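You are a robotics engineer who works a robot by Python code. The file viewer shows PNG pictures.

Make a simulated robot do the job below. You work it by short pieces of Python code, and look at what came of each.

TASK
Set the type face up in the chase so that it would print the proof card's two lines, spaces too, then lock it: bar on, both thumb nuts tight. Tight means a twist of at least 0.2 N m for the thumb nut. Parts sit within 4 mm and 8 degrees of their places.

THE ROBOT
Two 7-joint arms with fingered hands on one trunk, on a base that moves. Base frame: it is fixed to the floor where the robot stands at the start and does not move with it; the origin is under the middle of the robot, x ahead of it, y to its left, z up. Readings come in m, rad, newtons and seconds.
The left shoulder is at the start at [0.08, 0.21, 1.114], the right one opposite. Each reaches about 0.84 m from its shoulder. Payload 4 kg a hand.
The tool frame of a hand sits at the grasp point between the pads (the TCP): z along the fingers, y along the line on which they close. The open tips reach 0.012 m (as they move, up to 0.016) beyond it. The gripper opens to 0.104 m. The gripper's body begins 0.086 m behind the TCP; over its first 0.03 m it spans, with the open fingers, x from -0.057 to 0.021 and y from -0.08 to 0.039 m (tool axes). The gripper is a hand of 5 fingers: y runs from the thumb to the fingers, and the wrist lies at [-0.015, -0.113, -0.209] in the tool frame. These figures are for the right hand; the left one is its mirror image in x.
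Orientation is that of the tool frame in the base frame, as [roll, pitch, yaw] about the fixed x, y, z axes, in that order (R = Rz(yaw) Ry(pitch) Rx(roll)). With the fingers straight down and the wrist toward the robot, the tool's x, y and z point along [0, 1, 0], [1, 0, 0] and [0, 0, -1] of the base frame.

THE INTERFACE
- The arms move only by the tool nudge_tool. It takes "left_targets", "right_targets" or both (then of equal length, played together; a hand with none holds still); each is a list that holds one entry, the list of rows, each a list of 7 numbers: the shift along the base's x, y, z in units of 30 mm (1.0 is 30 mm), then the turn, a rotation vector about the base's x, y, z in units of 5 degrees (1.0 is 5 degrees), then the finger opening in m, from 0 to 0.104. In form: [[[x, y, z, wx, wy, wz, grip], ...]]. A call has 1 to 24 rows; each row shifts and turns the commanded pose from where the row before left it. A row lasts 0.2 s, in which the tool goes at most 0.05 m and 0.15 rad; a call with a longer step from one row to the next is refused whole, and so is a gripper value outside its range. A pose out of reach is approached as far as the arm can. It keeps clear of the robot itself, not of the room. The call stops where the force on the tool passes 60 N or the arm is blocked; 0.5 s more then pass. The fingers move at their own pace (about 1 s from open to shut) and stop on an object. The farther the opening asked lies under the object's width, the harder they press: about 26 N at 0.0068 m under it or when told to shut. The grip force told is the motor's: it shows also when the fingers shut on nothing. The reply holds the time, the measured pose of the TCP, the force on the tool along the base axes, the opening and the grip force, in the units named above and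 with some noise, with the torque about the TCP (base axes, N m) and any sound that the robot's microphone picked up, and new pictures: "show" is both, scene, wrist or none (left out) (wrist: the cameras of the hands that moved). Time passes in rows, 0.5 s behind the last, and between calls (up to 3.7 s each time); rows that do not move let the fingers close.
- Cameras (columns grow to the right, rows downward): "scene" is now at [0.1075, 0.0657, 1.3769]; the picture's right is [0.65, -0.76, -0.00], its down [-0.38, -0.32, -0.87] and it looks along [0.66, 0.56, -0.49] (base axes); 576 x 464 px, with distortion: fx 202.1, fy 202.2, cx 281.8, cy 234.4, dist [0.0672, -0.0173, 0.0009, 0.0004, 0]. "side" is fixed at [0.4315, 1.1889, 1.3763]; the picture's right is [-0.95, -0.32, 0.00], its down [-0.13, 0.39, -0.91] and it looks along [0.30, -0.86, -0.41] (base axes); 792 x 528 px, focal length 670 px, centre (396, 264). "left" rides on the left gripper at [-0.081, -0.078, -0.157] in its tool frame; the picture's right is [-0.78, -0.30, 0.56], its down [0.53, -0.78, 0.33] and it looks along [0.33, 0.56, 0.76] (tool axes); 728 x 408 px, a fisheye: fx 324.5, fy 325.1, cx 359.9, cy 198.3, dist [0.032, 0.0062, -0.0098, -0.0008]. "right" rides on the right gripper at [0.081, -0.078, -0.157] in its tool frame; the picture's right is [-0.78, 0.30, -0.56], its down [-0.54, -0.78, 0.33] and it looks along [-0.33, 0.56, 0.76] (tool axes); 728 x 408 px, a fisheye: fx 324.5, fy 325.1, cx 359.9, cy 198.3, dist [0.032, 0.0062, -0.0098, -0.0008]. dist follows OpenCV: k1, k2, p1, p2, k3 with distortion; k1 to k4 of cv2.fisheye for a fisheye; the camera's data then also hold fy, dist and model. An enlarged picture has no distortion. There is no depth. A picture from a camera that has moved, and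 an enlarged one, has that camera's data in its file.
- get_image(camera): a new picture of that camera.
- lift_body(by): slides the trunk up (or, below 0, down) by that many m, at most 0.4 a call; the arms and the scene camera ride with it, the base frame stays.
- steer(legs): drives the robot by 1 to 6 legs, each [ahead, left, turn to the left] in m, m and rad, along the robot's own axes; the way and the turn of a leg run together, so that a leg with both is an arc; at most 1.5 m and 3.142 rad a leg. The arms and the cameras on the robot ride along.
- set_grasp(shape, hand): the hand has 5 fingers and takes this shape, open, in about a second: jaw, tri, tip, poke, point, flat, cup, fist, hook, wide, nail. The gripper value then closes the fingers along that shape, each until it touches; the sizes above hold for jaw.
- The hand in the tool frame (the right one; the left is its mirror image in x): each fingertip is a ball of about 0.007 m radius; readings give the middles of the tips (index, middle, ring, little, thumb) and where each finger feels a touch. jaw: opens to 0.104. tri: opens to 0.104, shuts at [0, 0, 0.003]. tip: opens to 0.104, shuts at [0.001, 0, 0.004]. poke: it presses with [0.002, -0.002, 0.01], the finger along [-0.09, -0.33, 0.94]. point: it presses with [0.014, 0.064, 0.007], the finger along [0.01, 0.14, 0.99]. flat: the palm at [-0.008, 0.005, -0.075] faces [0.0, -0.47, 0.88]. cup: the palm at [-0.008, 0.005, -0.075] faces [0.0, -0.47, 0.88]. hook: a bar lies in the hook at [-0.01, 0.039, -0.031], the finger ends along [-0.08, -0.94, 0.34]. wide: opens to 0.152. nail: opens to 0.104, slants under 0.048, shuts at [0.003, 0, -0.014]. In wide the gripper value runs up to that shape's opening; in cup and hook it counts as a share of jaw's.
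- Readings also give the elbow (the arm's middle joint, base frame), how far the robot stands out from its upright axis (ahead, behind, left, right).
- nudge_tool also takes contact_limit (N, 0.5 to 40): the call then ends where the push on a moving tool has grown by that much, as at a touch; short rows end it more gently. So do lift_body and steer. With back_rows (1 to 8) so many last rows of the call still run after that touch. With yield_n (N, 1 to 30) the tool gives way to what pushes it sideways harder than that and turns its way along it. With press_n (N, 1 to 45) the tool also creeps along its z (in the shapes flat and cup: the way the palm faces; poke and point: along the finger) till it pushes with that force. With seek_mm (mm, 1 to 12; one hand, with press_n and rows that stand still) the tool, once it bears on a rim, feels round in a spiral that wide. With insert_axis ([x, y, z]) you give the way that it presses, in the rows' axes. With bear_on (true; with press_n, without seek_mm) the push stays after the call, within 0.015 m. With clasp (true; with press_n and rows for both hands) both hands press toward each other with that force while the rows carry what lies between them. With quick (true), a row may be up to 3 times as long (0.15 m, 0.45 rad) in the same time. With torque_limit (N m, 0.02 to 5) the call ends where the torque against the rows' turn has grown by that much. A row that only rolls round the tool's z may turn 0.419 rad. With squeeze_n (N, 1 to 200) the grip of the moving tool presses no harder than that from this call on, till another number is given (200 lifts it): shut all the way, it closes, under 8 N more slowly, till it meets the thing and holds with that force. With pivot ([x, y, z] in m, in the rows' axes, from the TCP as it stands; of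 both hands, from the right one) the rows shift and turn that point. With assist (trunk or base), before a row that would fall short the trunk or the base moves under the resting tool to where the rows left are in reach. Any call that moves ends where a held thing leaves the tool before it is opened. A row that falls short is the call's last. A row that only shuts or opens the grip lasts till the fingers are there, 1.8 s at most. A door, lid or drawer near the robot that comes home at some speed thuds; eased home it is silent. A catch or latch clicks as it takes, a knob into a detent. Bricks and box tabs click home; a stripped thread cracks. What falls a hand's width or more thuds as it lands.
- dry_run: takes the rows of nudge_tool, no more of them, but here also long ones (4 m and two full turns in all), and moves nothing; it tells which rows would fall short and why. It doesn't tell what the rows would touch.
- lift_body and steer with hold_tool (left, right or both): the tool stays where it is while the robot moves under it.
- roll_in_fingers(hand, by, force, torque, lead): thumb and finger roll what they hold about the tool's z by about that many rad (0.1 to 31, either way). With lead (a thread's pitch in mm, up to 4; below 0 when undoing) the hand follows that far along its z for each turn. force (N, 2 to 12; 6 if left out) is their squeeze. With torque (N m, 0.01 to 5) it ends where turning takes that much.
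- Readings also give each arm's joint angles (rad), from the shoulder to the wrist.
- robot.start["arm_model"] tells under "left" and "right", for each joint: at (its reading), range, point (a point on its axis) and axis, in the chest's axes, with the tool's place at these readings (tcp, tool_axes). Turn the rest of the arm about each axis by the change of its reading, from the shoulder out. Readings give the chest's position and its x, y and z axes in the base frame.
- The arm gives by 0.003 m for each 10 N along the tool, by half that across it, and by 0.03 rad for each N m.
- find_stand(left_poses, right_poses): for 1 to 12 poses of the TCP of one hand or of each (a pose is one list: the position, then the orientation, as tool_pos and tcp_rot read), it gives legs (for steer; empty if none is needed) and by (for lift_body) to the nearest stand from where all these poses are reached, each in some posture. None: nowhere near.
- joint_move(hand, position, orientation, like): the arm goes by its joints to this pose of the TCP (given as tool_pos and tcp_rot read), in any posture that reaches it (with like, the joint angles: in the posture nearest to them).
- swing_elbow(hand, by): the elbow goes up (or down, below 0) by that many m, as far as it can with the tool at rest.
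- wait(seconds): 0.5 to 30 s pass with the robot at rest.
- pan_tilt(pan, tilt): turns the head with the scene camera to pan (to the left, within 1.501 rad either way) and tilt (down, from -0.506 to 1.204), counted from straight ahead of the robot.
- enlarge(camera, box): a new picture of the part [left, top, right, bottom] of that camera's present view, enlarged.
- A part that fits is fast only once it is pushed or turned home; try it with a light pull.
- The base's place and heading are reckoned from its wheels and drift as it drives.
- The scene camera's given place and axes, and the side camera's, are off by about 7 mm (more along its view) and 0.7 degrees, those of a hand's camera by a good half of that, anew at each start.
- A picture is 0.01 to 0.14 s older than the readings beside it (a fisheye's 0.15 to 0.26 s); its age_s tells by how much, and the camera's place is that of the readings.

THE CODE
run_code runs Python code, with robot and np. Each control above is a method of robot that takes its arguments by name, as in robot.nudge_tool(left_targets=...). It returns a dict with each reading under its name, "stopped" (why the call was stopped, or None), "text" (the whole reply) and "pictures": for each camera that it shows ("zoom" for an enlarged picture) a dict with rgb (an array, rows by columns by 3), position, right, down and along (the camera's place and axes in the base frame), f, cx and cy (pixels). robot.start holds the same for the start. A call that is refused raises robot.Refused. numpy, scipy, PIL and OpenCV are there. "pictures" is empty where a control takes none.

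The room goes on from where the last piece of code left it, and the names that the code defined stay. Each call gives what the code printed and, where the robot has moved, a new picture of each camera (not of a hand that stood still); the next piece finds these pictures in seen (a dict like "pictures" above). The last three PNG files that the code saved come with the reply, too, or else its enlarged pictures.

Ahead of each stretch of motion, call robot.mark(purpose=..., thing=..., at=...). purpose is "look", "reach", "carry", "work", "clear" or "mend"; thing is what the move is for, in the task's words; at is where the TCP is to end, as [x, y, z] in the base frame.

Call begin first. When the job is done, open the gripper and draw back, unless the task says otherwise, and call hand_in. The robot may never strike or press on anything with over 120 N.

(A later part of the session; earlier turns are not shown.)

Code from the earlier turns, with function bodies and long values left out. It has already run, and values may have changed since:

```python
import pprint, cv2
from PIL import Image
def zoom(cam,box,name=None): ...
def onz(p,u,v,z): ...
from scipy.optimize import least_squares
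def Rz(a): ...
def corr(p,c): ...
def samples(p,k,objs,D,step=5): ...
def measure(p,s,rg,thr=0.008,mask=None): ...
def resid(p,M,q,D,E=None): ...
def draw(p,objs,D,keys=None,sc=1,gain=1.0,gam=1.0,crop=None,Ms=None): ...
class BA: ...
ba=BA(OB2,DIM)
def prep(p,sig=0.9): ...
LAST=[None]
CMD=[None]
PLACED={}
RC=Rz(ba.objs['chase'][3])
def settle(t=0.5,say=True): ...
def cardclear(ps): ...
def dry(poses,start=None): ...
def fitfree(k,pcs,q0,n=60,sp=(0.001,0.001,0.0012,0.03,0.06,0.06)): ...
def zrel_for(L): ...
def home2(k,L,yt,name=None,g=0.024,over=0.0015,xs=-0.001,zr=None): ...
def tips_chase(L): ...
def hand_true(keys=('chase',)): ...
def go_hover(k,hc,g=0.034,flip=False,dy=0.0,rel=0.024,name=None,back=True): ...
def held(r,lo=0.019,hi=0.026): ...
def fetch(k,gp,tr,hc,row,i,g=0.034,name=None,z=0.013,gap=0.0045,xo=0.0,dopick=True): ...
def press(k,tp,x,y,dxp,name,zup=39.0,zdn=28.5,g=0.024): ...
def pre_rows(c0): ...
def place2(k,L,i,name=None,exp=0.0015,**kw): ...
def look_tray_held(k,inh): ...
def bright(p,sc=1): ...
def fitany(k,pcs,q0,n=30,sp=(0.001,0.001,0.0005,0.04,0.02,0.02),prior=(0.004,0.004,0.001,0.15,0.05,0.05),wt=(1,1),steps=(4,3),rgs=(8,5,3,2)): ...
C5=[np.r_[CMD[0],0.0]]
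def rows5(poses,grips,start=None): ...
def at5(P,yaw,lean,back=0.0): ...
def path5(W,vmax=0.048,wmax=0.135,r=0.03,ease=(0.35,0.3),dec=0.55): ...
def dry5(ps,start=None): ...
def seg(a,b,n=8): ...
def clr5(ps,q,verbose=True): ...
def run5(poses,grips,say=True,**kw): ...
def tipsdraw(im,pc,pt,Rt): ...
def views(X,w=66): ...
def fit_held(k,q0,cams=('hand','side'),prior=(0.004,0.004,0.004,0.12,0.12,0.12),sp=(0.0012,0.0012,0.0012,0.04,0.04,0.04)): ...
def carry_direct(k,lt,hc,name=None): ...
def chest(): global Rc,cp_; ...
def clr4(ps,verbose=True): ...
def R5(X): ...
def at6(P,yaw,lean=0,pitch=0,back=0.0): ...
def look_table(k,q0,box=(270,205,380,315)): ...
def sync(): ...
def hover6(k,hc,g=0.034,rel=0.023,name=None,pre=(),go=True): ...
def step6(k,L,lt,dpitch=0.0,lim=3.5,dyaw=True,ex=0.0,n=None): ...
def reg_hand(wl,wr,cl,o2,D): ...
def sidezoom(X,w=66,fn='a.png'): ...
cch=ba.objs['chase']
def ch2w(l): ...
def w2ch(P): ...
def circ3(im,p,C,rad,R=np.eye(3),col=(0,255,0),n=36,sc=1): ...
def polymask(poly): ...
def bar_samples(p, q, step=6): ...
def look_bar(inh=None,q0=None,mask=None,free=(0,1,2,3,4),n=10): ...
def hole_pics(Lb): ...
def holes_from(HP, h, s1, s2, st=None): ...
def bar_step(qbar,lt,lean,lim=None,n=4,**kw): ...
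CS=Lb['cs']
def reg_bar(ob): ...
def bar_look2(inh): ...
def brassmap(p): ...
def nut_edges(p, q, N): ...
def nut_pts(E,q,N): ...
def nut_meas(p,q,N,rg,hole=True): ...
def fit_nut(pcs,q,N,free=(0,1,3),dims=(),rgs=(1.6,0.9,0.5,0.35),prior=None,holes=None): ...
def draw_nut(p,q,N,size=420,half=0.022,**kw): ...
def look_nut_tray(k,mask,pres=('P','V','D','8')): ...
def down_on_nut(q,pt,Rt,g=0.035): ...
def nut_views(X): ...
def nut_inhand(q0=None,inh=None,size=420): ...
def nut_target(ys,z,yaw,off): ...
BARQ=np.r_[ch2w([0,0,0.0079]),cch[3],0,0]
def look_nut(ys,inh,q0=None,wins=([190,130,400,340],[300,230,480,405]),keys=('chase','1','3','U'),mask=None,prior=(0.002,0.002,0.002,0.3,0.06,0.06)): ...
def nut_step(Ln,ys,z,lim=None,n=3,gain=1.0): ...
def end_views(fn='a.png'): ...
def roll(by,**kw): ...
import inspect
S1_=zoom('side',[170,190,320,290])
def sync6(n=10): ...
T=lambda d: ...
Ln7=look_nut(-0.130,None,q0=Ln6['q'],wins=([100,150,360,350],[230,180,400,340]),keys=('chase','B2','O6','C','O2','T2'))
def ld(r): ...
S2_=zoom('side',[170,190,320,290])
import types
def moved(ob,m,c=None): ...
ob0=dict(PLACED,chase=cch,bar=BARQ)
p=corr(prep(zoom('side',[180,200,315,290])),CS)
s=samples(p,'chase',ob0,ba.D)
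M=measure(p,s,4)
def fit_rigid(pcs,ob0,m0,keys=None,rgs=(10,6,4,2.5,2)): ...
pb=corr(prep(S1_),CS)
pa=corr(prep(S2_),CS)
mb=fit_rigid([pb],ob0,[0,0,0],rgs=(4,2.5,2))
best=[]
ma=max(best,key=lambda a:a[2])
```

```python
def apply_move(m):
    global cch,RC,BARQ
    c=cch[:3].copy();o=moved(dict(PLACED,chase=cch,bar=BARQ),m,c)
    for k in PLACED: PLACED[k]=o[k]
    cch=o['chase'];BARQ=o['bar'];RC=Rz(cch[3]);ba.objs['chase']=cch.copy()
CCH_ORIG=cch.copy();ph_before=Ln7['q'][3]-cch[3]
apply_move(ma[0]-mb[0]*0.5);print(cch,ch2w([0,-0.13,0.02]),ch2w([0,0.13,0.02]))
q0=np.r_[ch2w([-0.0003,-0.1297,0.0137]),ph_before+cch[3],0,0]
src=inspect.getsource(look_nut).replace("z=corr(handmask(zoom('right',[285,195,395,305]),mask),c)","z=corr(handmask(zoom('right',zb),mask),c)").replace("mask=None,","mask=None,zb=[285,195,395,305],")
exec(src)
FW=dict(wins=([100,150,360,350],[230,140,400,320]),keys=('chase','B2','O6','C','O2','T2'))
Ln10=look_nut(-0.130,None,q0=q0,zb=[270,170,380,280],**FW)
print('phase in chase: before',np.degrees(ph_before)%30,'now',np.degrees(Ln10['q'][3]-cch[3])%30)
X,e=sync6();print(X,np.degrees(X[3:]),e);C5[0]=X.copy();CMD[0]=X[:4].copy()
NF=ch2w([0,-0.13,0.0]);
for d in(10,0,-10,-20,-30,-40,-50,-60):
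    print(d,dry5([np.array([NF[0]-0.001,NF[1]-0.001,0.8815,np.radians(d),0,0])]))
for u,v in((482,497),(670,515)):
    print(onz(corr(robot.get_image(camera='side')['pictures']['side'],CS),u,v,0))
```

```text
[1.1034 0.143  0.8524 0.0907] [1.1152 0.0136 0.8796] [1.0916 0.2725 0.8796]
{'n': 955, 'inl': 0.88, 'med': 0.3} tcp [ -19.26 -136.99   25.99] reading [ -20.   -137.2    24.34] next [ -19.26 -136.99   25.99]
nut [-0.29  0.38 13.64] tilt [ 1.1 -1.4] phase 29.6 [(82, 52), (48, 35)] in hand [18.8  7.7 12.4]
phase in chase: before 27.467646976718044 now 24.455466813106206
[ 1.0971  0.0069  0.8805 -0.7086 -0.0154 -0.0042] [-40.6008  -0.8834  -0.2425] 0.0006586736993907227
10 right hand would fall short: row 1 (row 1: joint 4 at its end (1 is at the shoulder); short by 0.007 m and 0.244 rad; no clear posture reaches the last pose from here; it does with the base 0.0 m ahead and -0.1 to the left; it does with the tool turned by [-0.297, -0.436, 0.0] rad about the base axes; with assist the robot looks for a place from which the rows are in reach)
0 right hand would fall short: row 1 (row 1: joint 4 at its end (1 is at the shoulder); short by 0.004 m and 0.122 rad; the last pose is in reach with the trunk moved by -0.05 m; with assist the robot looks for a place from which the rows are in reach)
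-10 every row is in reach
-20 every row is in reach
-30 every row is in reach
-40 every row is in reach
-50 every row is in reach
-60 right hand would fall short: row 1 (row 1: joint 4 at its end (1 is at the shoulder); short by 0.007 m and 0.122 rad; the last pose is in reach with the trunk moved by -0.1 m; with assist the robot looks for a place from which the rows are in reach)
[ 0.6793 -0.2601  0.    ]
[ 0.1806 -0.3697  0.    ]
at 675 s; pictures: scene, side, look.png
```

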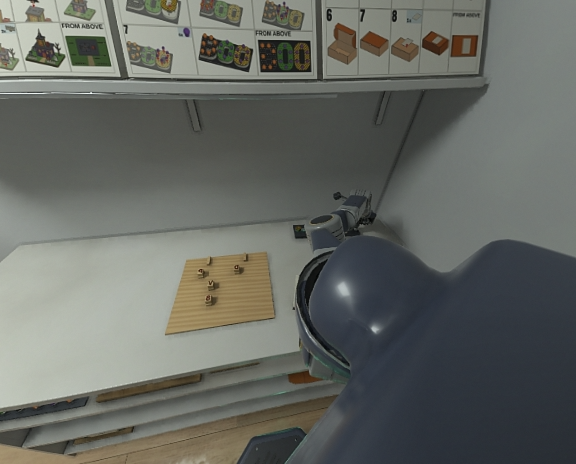

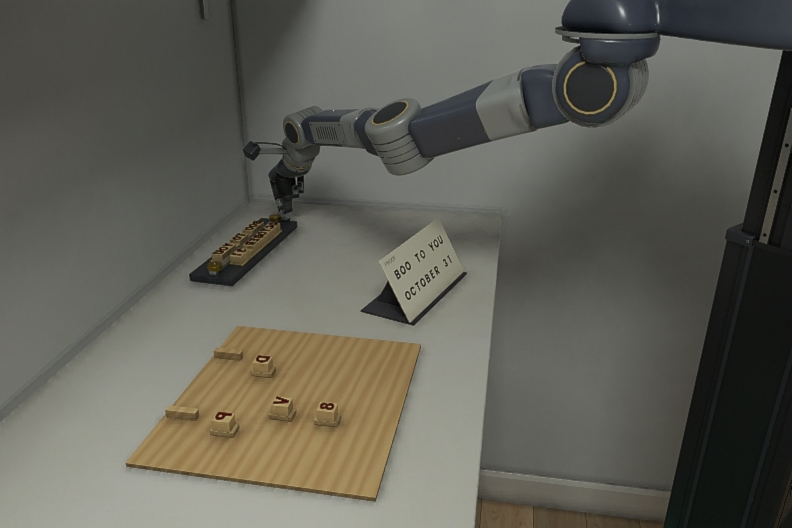

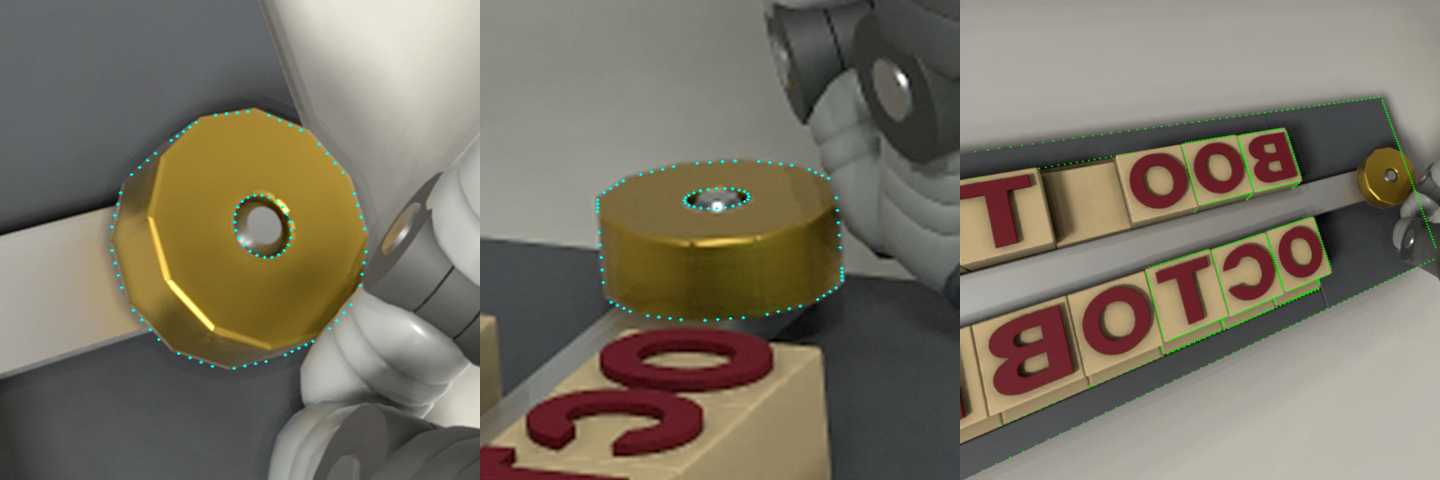

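```python
c0=C5[0].copy()
H=np.array([NF[0]-0.0012,NF[1]-0.0005,0.9105,np.radians(-15),0,-0.003])
W=[c0,c0+[-0.003,-0.003,0.008,0,0,0],np.r_[c0[:2]+[-0.002,-0.002],0.9085,c0[3]+0.05,0,-0.003],H]
ps=path5(W,r=[0.004,0.012],vmax=0.016,wmax=0.11);print(len(ps),dry5(ps));print(np.round(ps,4))
gr=[0.0 if p[2]<0.9 else 0.06 for p in ps]
robot.mark(purpose='mend',thing='thumb nut',at=[float(v) for v in H[:3]])
r=run5(ps,gr)
r=robot.set_grasp(shape='tri',hand='right');LAST[0]=r;print(r['right_fingertips'],r['right_gripper_width'],r['right_wrist_force'])
```

```text
8 every row is in reach
[[ 1.0954  0.0052  0.8851 -0.7086 -0.0154 -0.0042]
 [ 1.0944  0.0041  0.893  -0.6975 -0.012  -0.004 ]
 [ 1.0958  0.0051  0.9057 -0.6477 -0.0022 -0.0032]
 [ 1.1004  0.0072  0.9091 -0.5472  0.     -0.003 ]
 [ 1.1052  0.0093  0.9096 -0.4466  0.     -0.003 ]
 [ 1.1099  0.0113  0.9101 -0.3468  0.     -0.003 ]
 [ 1.1125  0.0125  0.9103 -0.292   0.     -0.003 ]
 [ 1.114   0.0131  0.9105 -0.2618  0.     -0.003 ]]
t 677.5 stop None tcp [1.1146 0.012  0.9102] yaw -15.00 tilt [-0.2  -0.52] F [0.6, 0.0, 0.1] w 0.0597 gf 0.0 elb [0.75 0.2  1.16] q [ 1.26  1.34  1.28  0.25 -1.   -0.79 -0.39] ch 1.234
   > right joints allow a turn about the tool's z of: [0.698, -0.175]
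[[0.0086, 0.0578, 0.0034], [-0.0086, 0.0542, 0.0046], [-0.0249, -0.0081, -0.0545], [-0.0359, -0.0083, -0.0624], [0.0004, -0.0604, 0.0029]] 0.1016 [-0.2, -0.1, 0.2]
at 678 s; pictures: scene, right, side
```

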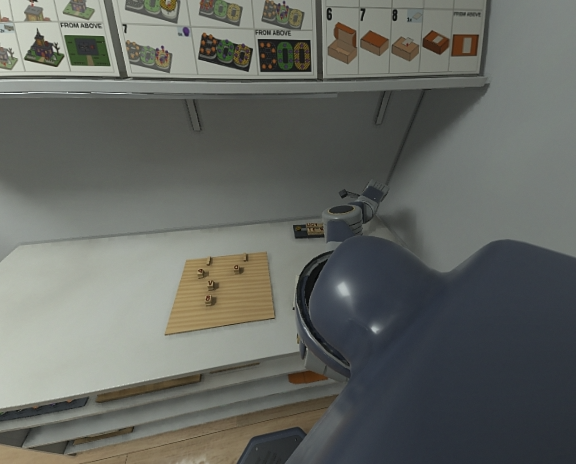

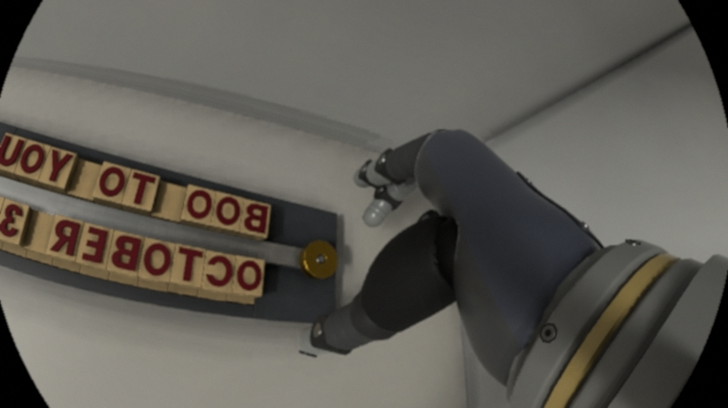

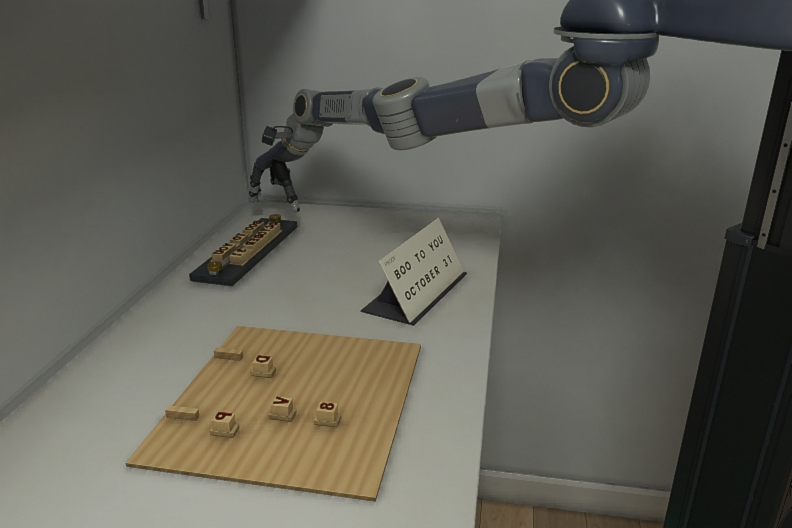

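```python
settle()
ob0=dict(PLACED,chase=cch,bar=BARQ);pa=corr(prep(zoom('side',[170,190,320,290])),CS)
print(fit_rigid([pa],ob0,[0,0,0],rgs=(6,4,2.5,2)))
Ln11=look_nut(-0.130,None,q0=Ln10['q'],zb=[265,205,375,315],wins=([100,150,360,350],[220,180,390,340]),keys=FW['keys'])
print('phase in chase',np.degrees(Ln11['q'][3]-cch[3])%30,LAST[0]['right_fingertips'])
```

```text
settled 678.9 [1.1143, 0.0131, 0.912] read-cmd [0.3 0.  1.5] F [0.68, 0.01, 0.4]
(array([-0.0001,  0.0003, -0.0002]), 673, 461)
{'n': 1053, 'inl': 0.85, 'med': 0.37} tcp [  -0.23 -131.12   53.16] reading [  -0.91 -130.4    52.44] next [  -0.23 -131.11   53.16]
nut [-0.28  0.44 13.65] tilt [ 0.5 -1.8] phase 1.9 [(70, 47), (58, 45)] in hand [ 1.4 -1.2 39.5]
phase in chase 26.707218895600292 [[0.0086, 0.0578, 0.0034], [-0.0089, 0.059, 0.0036], [-0.0249, -0.0081, -0.0545], [-0.0359, -0.0083, -0.0624], [0.0004, -0.0604, 0.0029]]
at 679 s; pictures: scene, side, look.png
```

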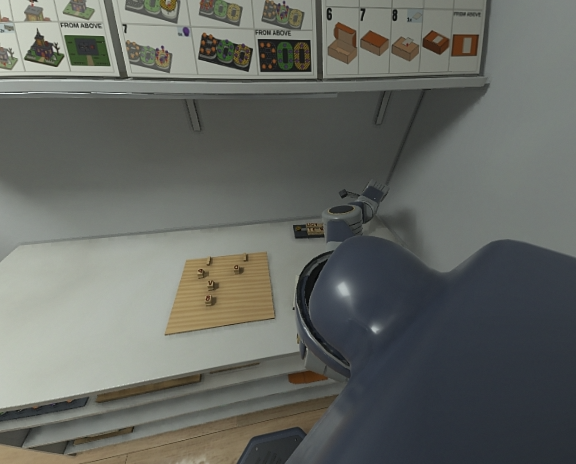

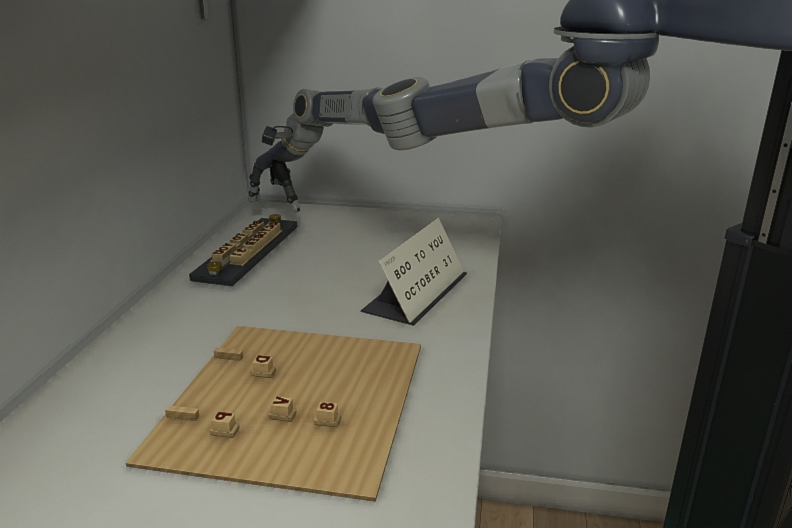

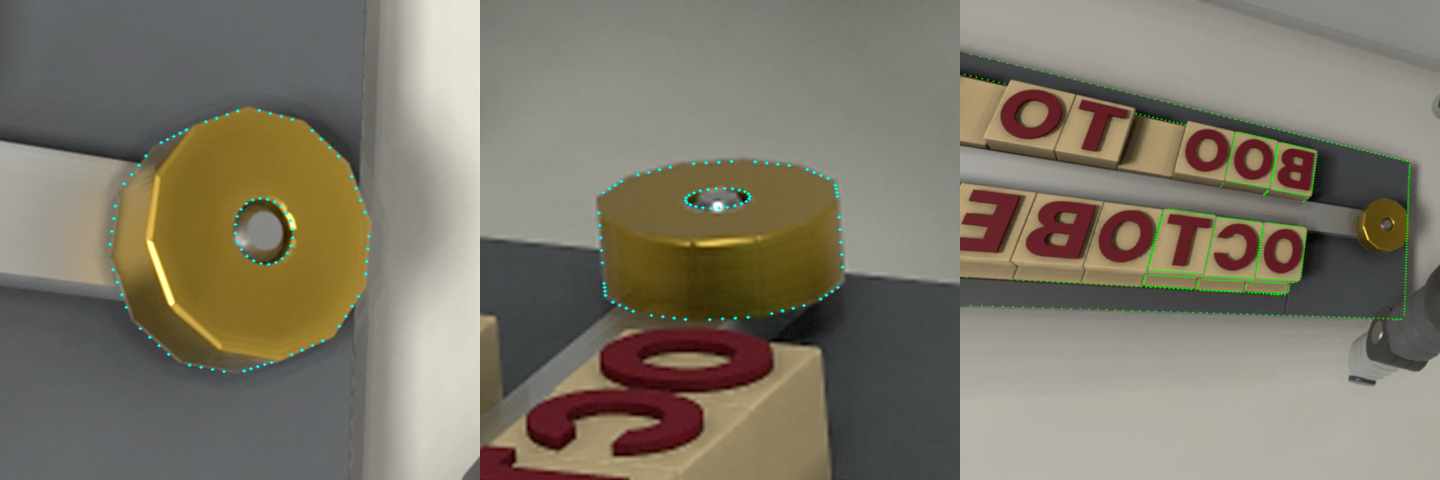

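```python
c0=C5[0].copy();X=c0.copy();X[2]=0.8820;X[3]=np.radians(-21);X[:2]+=[-0.0003,0.0006]
ps=[c0+(X-c0)*np.array([a,a,t,a,0,0]) for t,a in((0.08,0.3),(0.25,0.7),(0.5,1),(0.75,1),(0.92,1),(1,1))]
print(dry5(ps))
robot.mark(purpose='reach',thing='thumb nut',at=[float(v) for v in X[:3]])
r=run5(ps,[0.037]*6)
settle()
print(LAST[0]['right_fingertips'])
Ln12=look_nut(-0.130,None,q0=Ln11['q'],**FW)
```

```text
every row is in reach
t 680.5 stop None tcp [1.1134 0.0125 0.8816] yaw -20.67 tilt [-0.31 -0.35] F [-0.7, -0.2, -0.4] w 0.0349 gf 0.1 elb [0.75 0.2  1.14] q [ 1.26  1.29  1.23  0.2  -1.05 -0.72 -0.21] ch 1.234
   > right joints allow a turn about the tool's z of: [0.524, -0.175]
   settled 681.0 [1.1134, 0.0126, 0.8815] read-cmd [-0.3 -1.1 -0.5] F [0.06, -0.29, -0.02]
[[0.0094, 0.0261, 0.0043], [-0.0094, 0.0253, 0.0035], [-0.0256, -0.0073, -0.0556], [-0.0371, -0.0079, -0.0615], [0.0002, -0.0257, 0.0027]]
{'n': 1122, 'inl': 0.8, 'med': 0.46} tcp [  -1.3  -130.38   24.66] reading [  -1.85 -130.81   21.94] next [  -1.3  -130.38   24.66]
nut [-0.21  0.53 13.72] tilt [-0.4 -1.9] phase 4.0 [(61, 41), (23, 19)] in hand [ 1.3  0.5 11. ]
at 681 s; pictures: scene, right, side, look.png
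```

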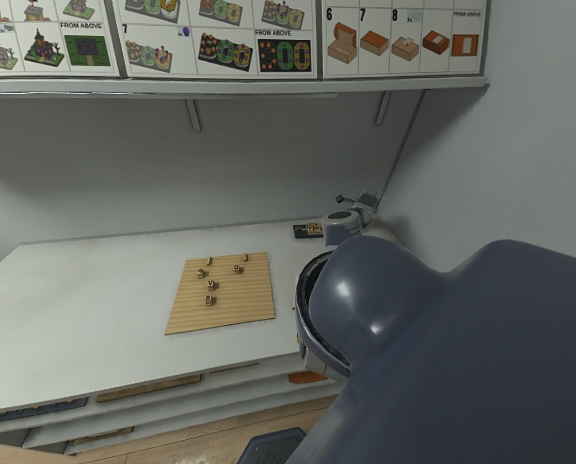

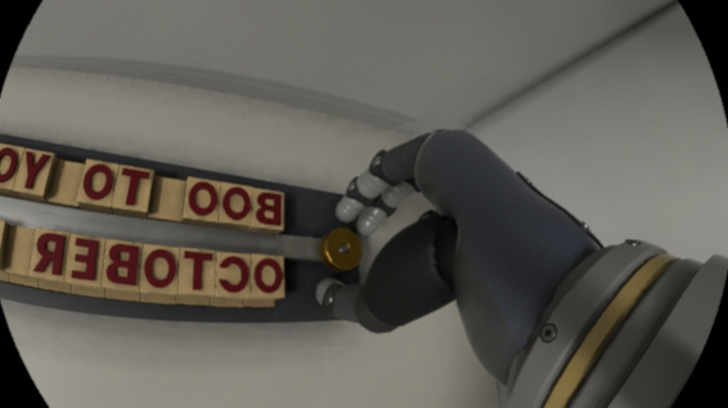

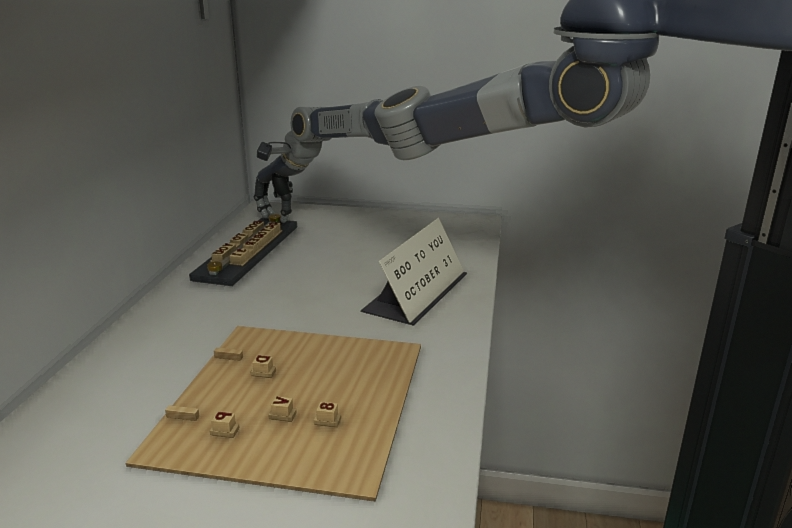

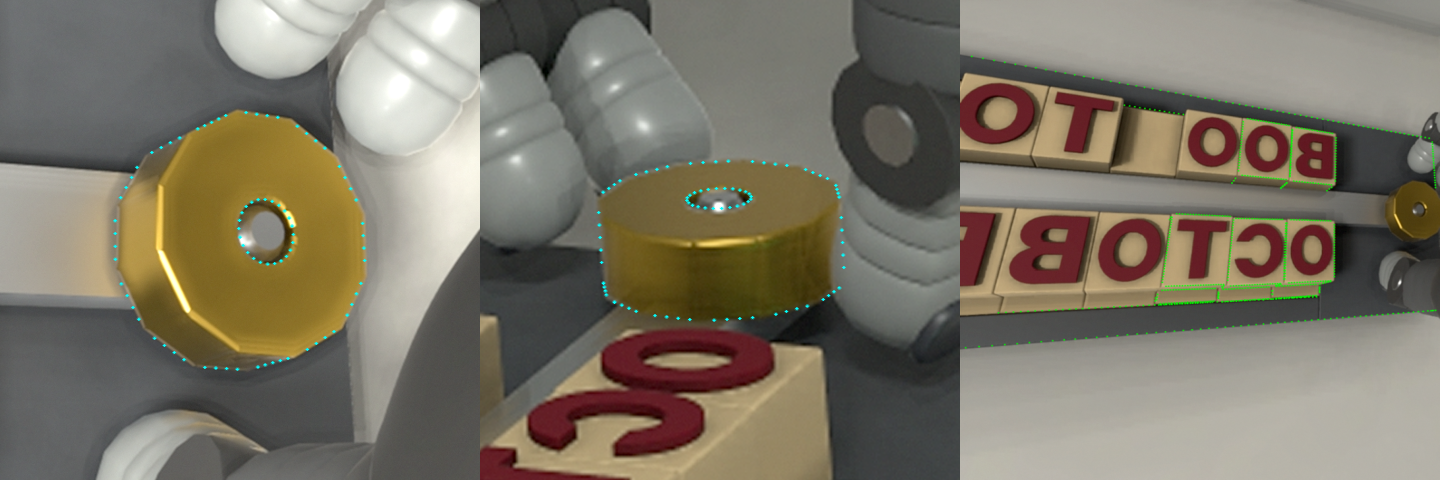

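```python
X=C5[0].copy();X[2]-=0.0005;X[0]+=0.0005
robot.mark(purpose='work',thing='thumb nut',at=[float(v) for v in X[:3]])
r=run5([X,X],[0.028,0.0],squeeze_n=26);ld(r);print(r['right_fingertips'][:2])
w=settle();ld(w)
Ln13=look_nut(-0.130,None,q0=Ln11['q'],**FW)
```

```text
t 682.9 stop None tcp [1.1135 0.0142 0.882 ] yaw -20.61 tilt [-0.31 -0.35] F [-0.2, 0.5, 0.4] w 0.0196 gf 18.5 elb [0.75 0.2  1.15] q [ 1.27  1.29  1.23  0.2  -1.06 -0.72 -0.2 ] ch 1.234
   > right_touch: [[0.0068, 0.0124, 0.0029], [-0.0077, 0.0126, 0.0054], -, -, [0.0003, -0.012, 0.0014]]
   > right joints allow a turn about the tool's z of: [0.349, -0.175]
M [-0.04, 0.02, 0.0] F [-0.2, 0.5, 0.4] None gf 18.5 touch [[0.0068, 0.0124, 0.0029], [-0.0077, 0.0126, 0.0054], None, None, [0.0003, -0.012, 0.0014]] tips [0.0091, 0.0156, 0.0027] [0.0009, -0.0162, 0.0019] []
[[0.0091, 0.0156, 0.0027], [-0.0092, 0.016, 0.0042]]
   settled 683.4 [1.1134, 0.0143, 0.8821] read-cmd [-0.8  0.6  0.6] F [-0.38, 1.25, 0.16]
M [-0.03, -0.01, -0.04] F [-0.4, 1.5, -0.8] [-0.38, 1.25, 0.16] gf 18.4 touch [[0.0056, 0.0122, 0.0024], [-0.0075, 0.0118, 0.0059], None, None, [-0.0011, -0.0115, 0.0027]] tips [0.0091, 0.0156, 0.0027] [0.0009, -0.0162, 0.0019] []
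{'n': 1154, 'inl': 0.79, 'med': 0.41} tcp [  -0.47 -129.45   24.18] reading [  -1.7  -129.12   22.54] next [  -0.47 -129.46   24.15]
nut [-0.45  0.69 13.74] tilt [ 0.9 -2.2] phase 3.3 [(53, 40), (21, 15)] in hand [ 0.1 -0.2 10.4]
at 683 s; pictures: scene, right, side, look.png
```

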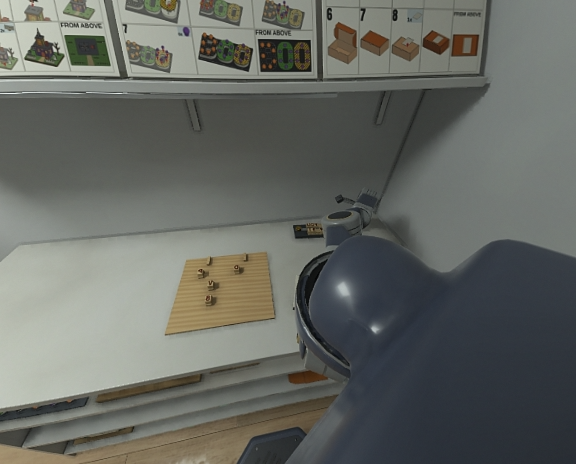

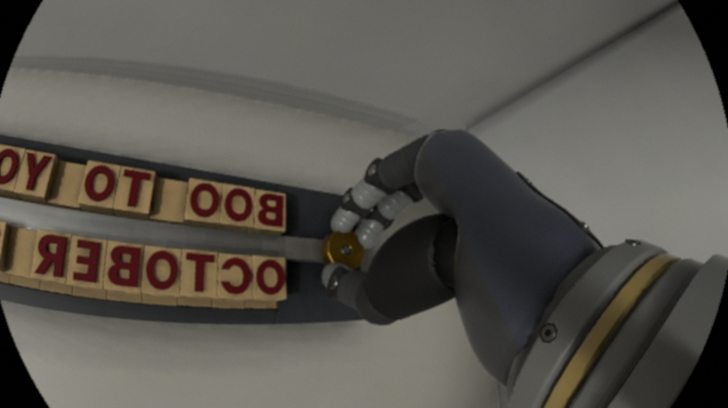

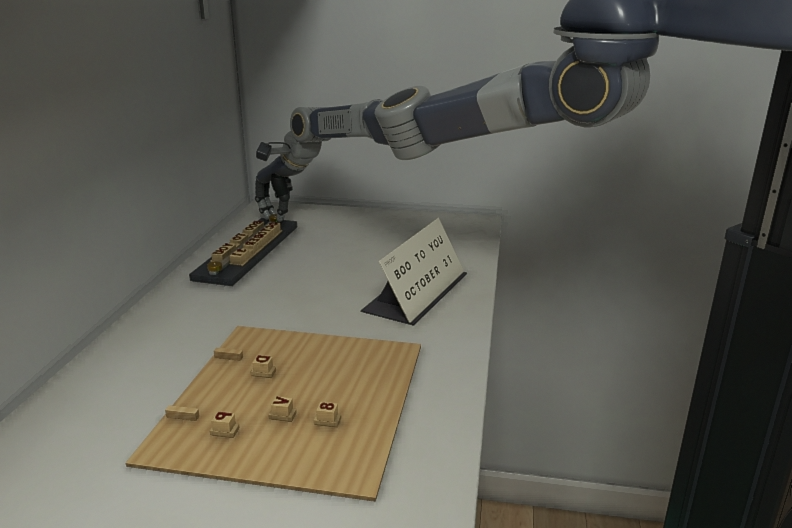

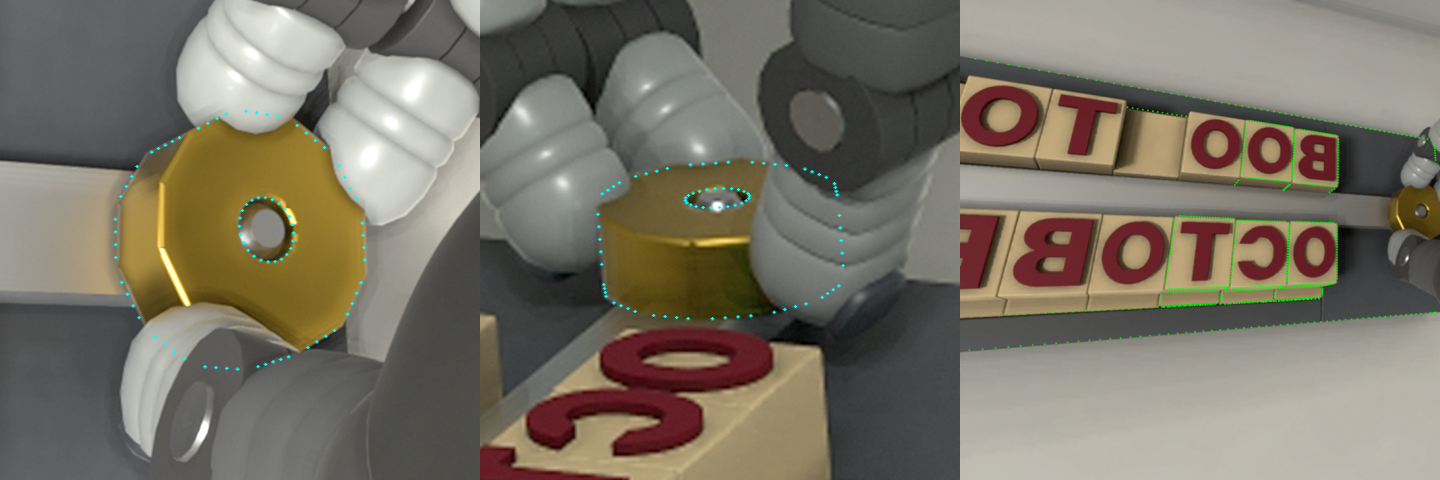

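```python
def twist(deg,lim,sh=(0,0,0),step=1.5):
    c0=C5[0].copy();n=int(round(deg/step));sh=np.array(sh,float)
    ps=[c0+np.r_[sh*min(1,i/3),-np.radians(step*i),0,0] for i in range(1,n+1)]
    t=dry5(ps);print(t)
    if not t.startswith('every'): return None
    r=run5(ps,0.0,torque_limit=lim);ld(r);print(r['text'][r['text'].find('head pan'):].split('\n',1)[1:] )
    if r['stopped']:
        X,e=sync6();C5[0]=np.r_[X[:4],C5[0][4:]];CMD[0]=X[:4].copy();print('cmd',X,np.degrees(X[3]))
    w=settle();ld(w);print(w['right_fingertips'][1]);return w
w=twist(18,0.30,sh=(0,0.0006,0))
Ln14=look_nut(-0.130,None,q0=Ln11['q'],**FW)
```

```text
every row is in reach
t 686.4 stop None tcp [1.1161 0.0159 0.8821] yaw -38.38 tilt [-0.36 -0.64] F [-0.4, 3.6, 0.0] w 0.0175 gf 25.7 elb [0.75 0.21 1.14] q [ 1.22  1.28  1.06  0.18 -1.24 -0.74  0.37] ch 1.2336
   > right_touch: [[0.0059, 0.0106, 0.0029], [-0.0053, 0.0156, 0.0095], -, -, [-0.0024, -0.0106, 0.0012]]
   > right joints allow a turn about the tool's z of: [0.175, -0.524]
M [-0.05, -0.11, 0.21] F [-0.4, 3.6, 0.0] None gf 25.7 touch [[0.0059, 0.0106, 0.0029], [-0.0053, 0.0156, 0.0095], None, None, [-0.0024, -0.0106, 0.0012]] tips [0.0096, 0.0139, 0.0029] [-0.0033, -0.0157, 0.0016] []
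[]
   settled 686.9 [1.116, 0.0159, 0.8821] read-cmd [1.8 1.6 0.6] F [0.48, 3.37, -0.11]
M [-0.03, -0.07, 0.22] F [0.5, 3.5, -0.5] [0.48, 3.37, -0.11] gf 26.3 touch [[0.006, 0.0108, 0.0028], [-0.005, 0.0152, 0.0097], None, None, [-0.002, -0.0106, 0.0018]] tips [0.0096, 0.0139, 0.0029] [-0.0022, -0.0159, 0.0024] []
[-0.0086, 0.0169, 0.0043]
{'n': 1083, 'inl': 0.67, 'med': 0.58} tcp [   1.08 -128.93   23.06] reading [   1.04 -127.76   22.54] next [   1.27 -129.02   22.73]
nut [-0.86  1.08 13.96] tilt [ 2.3 -2.3] phase 0.7 [(52, 37), (15, 11)] in hand [-1.3 -1.6  9.1]
at 687 s; pictures: scene, right, side, look.png
```

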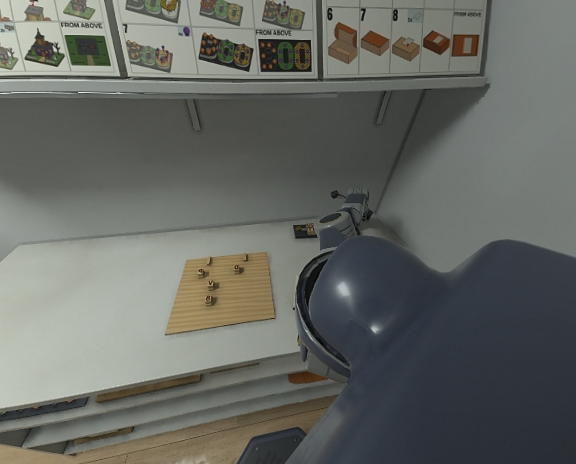

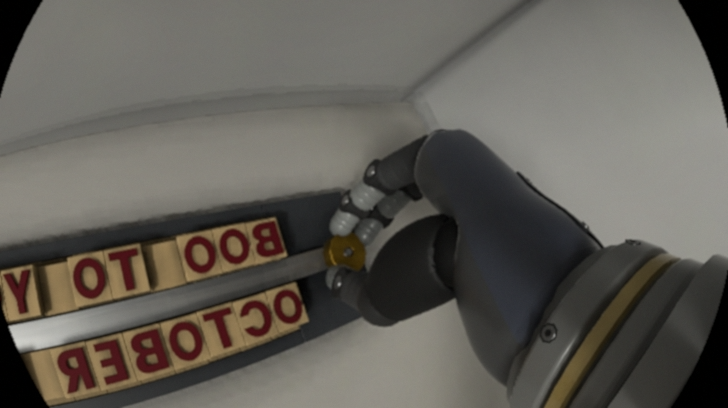

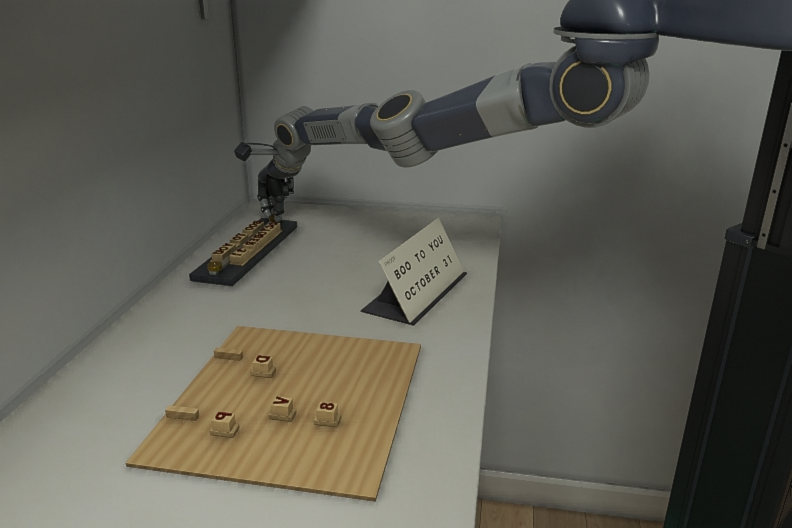

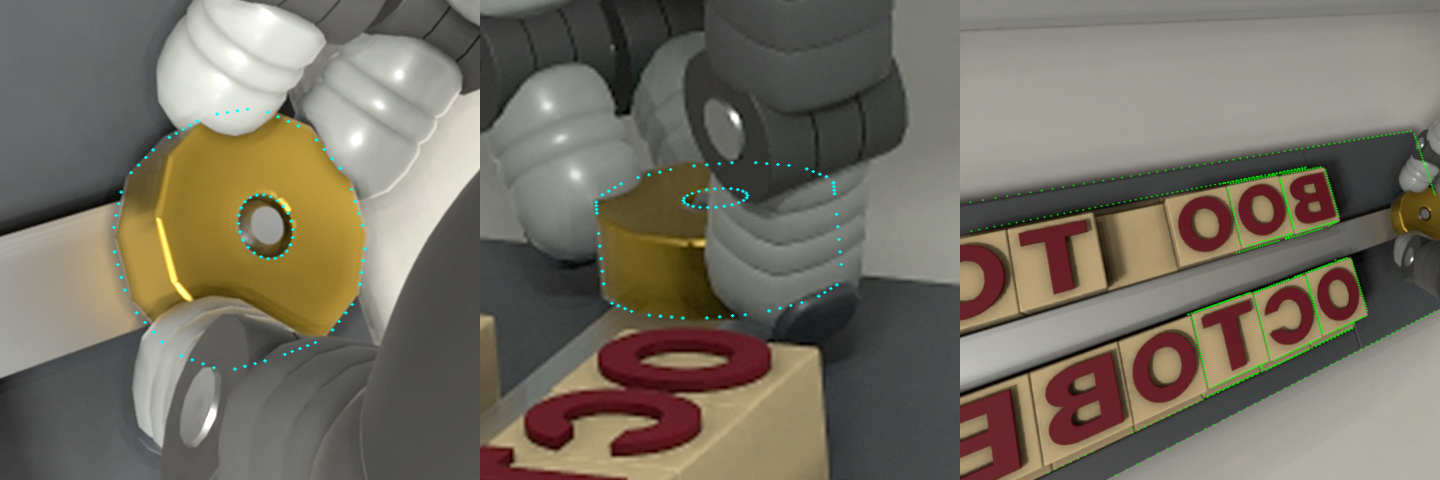

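```python
w=twist(10.5,0.12,sh=(0.0004,0.0008,0.0010))
Ln15=look_nut(-0.130,None,q0=Ln11['q'],**FW)
```

```text
every row is in reach
t 688.7 stop None tcp [1.1148 0.0158 0.8815] yaw -48.86 tilt [-0.67 -0.51] F [0.6, 2.8, 0.8] w 0.0169 gf 26.2 elb [0.75 0.2  1.15] q [ 1.25  1.32  0.92  0.02 -1.37 -0.8   0.77] ch 1.2336
   > right_touch: [[0.0067, 0.0119, 0.003], [-0.0059, 0.0134, 0.0078], -, -, [0.0005, -0.0117, 0.0015]]
   > right joints allow a turn about the tool's z of: [0.0, -0.698]
M [-0.07, -0.03, 0.29] F [0.6, 2.8, 0.8] None gf 26.2 touch [[0.0067, 0.0119, 0.003], [-0.0059, 0.0134, 0.0078], None, None, [0.0005, -0.0117, 0.0015]] tips [0.0084, 0.0149, 0.0031] [0.0003, -0.0163, 0.0024] []
[]
   settled 689.2 [1.1148, 0.0158, 0.8815] read-cmd [ 0.2  0.7 -1. ] F [0.4, 2.82, -0.03]
M [-0.04, -0.07, 0.28] F [1.0, 2.9, -0.4] [0.4, 2.82, -0.03] gf 25.8 touch [[0.0059, 0.0122, 0.0031], [-0.0061, 0.0127, 0.0082], None, None, [0.0008, -0.0113, 0.0017]] tips [0.0084, 0.0149, 0.0031] [0.0003, -0.0163, 0.0024] []
[-0.0096, 0.0159, 0.0043]
{'n': 938, 'inl': 0.88, 'med': 0.31} tcp [   0.78 -128.7    24.06] reading [  -0.17 -127.75   21.94] next [   0.79 -129.16   23.83]
nut [-0.5   0.83 13.84] tilt [ 2.4 -3.2] phase 29.9 [(52, 39), (28, 21)] in hand [-1.3 -0.5 10.2]
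at 689 s; pictures: scene, right, side, look.png
```

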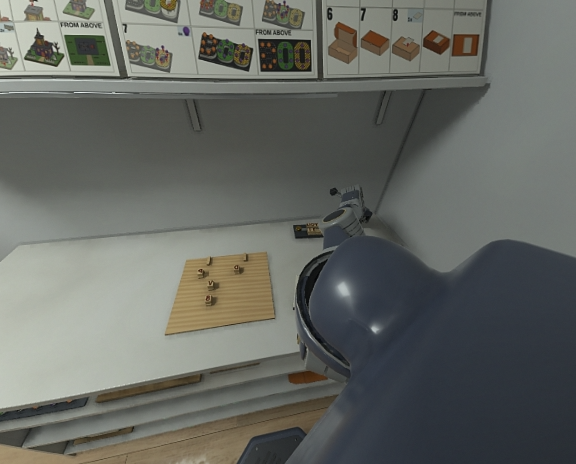

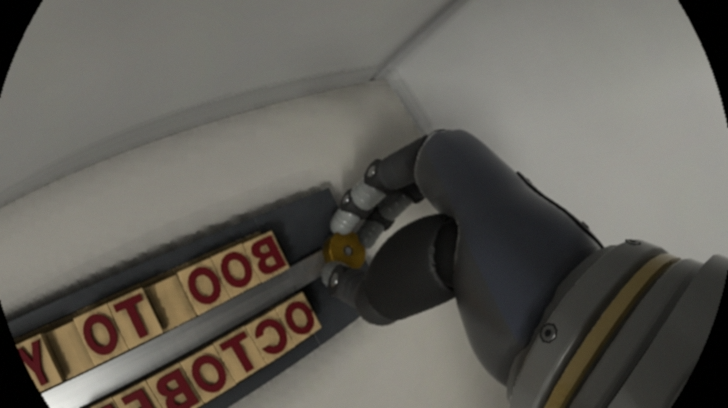

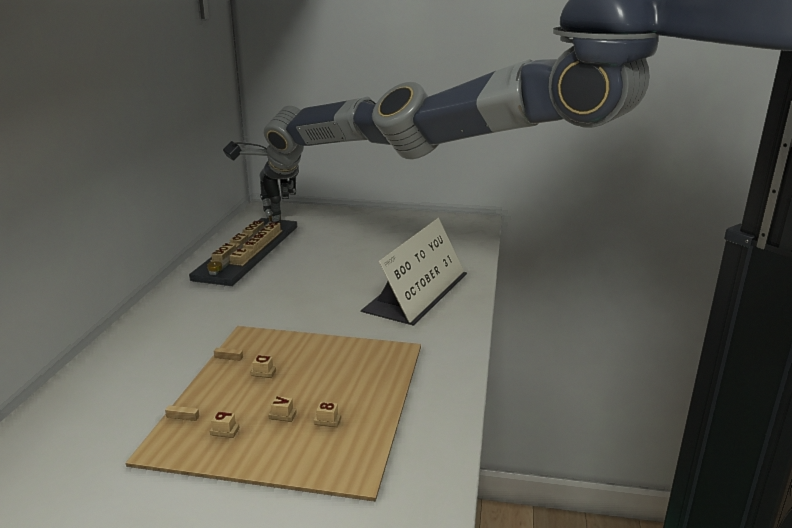

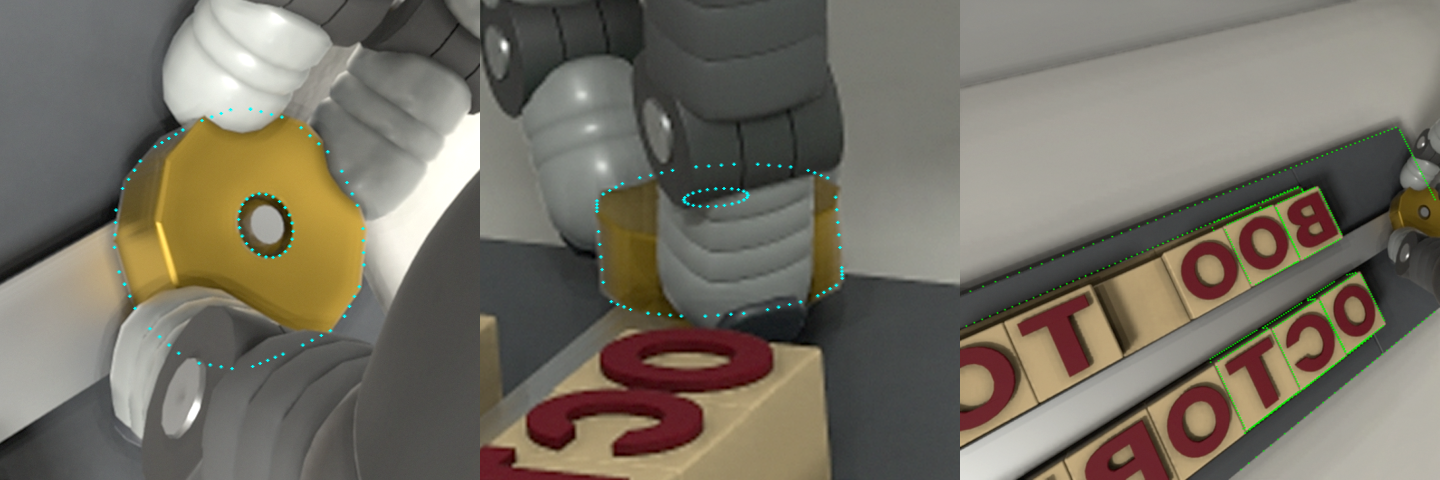

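```python
c0=C5[0].copy();NN=ch2w([0,0.130,0.0])
H=np.array([NN[0]-0.0010,NN[1]-0.0012,0.9105,np.radians(-5),0,0])
up=c0+[-0.001,0,0.035,0.05,0,0]
mid=np.r_[(c0[:2]+H[:2])/2,0.925,np.radians(-22),0,0]
ps=path5([c0,up,mid,H],r=[0.012,0.08],vmax=0.04,wmax=0.12,ease=(0.2,0.25))
print(len(ps),dry5(ps));print(np.round(ps,4))
chest();print(clr5(ps,LAST[0]['right_joint angles']));print(cardclear(ps[:,:4]))
```

```text
12 every row is in reach
[[ 1.1144  0.0151  0.8896 -0.8538  0.     -0.003 ]
 [ 1.114   0.0151  0.901  -0.8375  0.     -0.003 ]
 [ 1.1131  0.0205  0.9168 -0.7973  0.     -0.0029]
 [ 1.1109  0.0461  0.9193 -0.7098  0.     -0.0023]
 [ 1.1082  0.0779  0.9212 -0.603   0.     -0.0015]
 [ 1.1053  0.1113  0.9223 -0.4962  0.     -0.0009]
 [ 1.1022  0.1466  0.9218 -0.3929  0.     -0.0004]
 [ 1.0989  0.1821  0.9198 -0.2986  0.     -0.0001]
 [ 1.0957  0.2174  0.9166 -0.2124  0.     -0.    ]
 [ 1.093   0.2465  0.9133 -0.1448  0.      0.    ]
 [ 1.0915  0.2625  0.9115 -0.1077  0.      0.    ]
 [ 1.0906  0.2713  0.9105 -0.0873  0.      0.    ]]
card 0.124 cam 0.171 knuckles 0.056 arm 0.096 elbow end [0.71 0.4  1.11] q [ 0.5   1.16  1.23  0.94 -0.81 -0.97 -0.39] cam at [1.02  0.359 1.068]
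[ 0.5016  1.1588  1.2299  0.9419 -0.8113 -0.9724 -0.3918]
0.28360104388494367
at 689 s; pictures: scene, side
```

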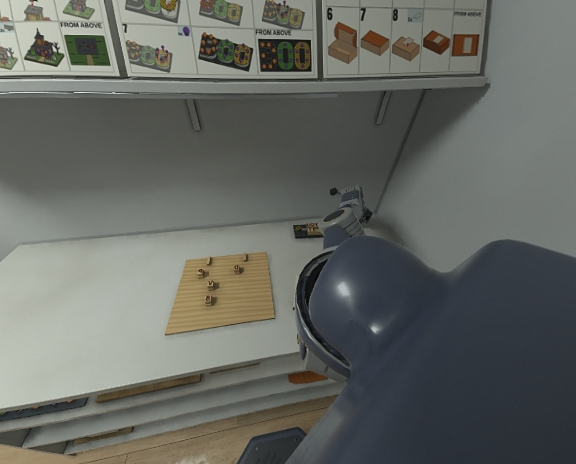

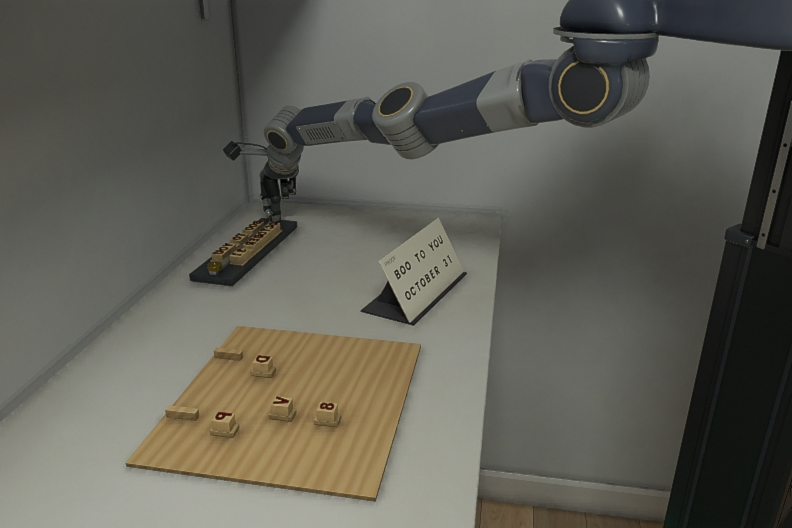

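```python
FAR0=CCH_ORIG[:3]+Rz(CCH_ORIG[3])@[0,-0.130,0];dback=(FAR0-(cch[:3]+RC@[0,-0.130,0]));print(dback)
c0=C5[0].copy();d=dback*(1+0.003/np.linalg.norm(dback))
ts=[(0,0.2),(0,0.5),(0.04,0.8),(0.14,1),(0.32,1),(0.55,1),(0.76,1),(0.92,1),(1,1)]
ps=[c0+np.r_[d*a,np.radians(11)*b,0,0] for a,b in ts];print(dry5(ps))
robot.mark(purpose='mend',thing='chase',at=[float(v) for v in ps[-1][:3]])
r=run5(ps,0.0);ld(r);w=settle();ld(w)
ob0=dict(PLACED,chase=cch,bar=BARQ);pa=corr(prep(zoom('side',[170,190,320,290])),CS)
res_=[fit_rigid([pa],ob0,np.array([-0.0076,-0.0026,-0.06])*s) for s in(0.6,0.8,1.0,1.15)];print(res_)
mc=max(res_,key=lambda a:a[2]);o=moved(ob0,mc[0]);print('chase vs original',o['chase']-CCH_ORIG)
Image.fromarray(cv2.resize(draw(pa,o,ba.D,gain=1.3,gam=0.8),None,fx=1.8,fy=1.8,interpolation=cv2.INTER_CUBIC)).save('a.png')
```

```text
[-0.0155 -0.0031  0.    ]
every row is in reach
t 691.3 stop None tcp [1.0978 0.0127 0.8827] yaw -38.32 tilt [-0.29 -0.83] F [6.2, 1.8, 0.0] w 0.0175 gf 25.9 elb [0.75 0.24 1.13] q [ 1.11  1.22  1.16  0.43 -1.16 -0.76  0.17] ch 1.238
   > right_touch: [[0.0058, 0.0136, 0.0044], [-0.0071, 0.0118, 0.0083], -, -, [0.0032, -0.0083, 0.0018]]
   > right joints allow a turn about the tool's z of: [0.349, -0.698]
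M [-0.12, -0.02, 0.04] F [6.2, 1.8, 0.0] None gf 25.9 touch [[0.0058, 0.0136, 0.0044], [-0.0071, 0.0118, 0.0083], None, None, [0.0032, -0.0083, 0.0018]] tips [0.0079, 0.0175, 0.0049] [0.0059, -0.0137, 0.002] []
   settled 691.8 [1.0979, 0.0128, 0.8827] read-cmd [1.7 1.4 0.2] F [6.21, 2.66, 0.32]
M [-0.14, -0.06, 0.0] F [6.1, 2.5, -0.3] [6.21, 2.66, 0.32] gf 25.6 touch [[0.006, 0.014, 0.004], [-0.0076, 0.0117, 0.0095], None, None, [0.004, -0.0095, 0.0021]] tips [0.0079, 0.0175, 0.0049] [0.0046, -0.0144, 0.0023] []
[(array([-0.0066, -0.0009, -0.0589]), 696, 507), (array([-0.0066, -0.0009, -0.0589]), 697, 498), (array([-0.0066, -0.001 , -0.059 ]), 696, 490), (array([-0.0066, -0.001 , -0.0591]), 697, 482)]
chase vs original [0.001  0.0017 0.     0.0017]
at 692 s; pictures: scene, right, side, a.png
```

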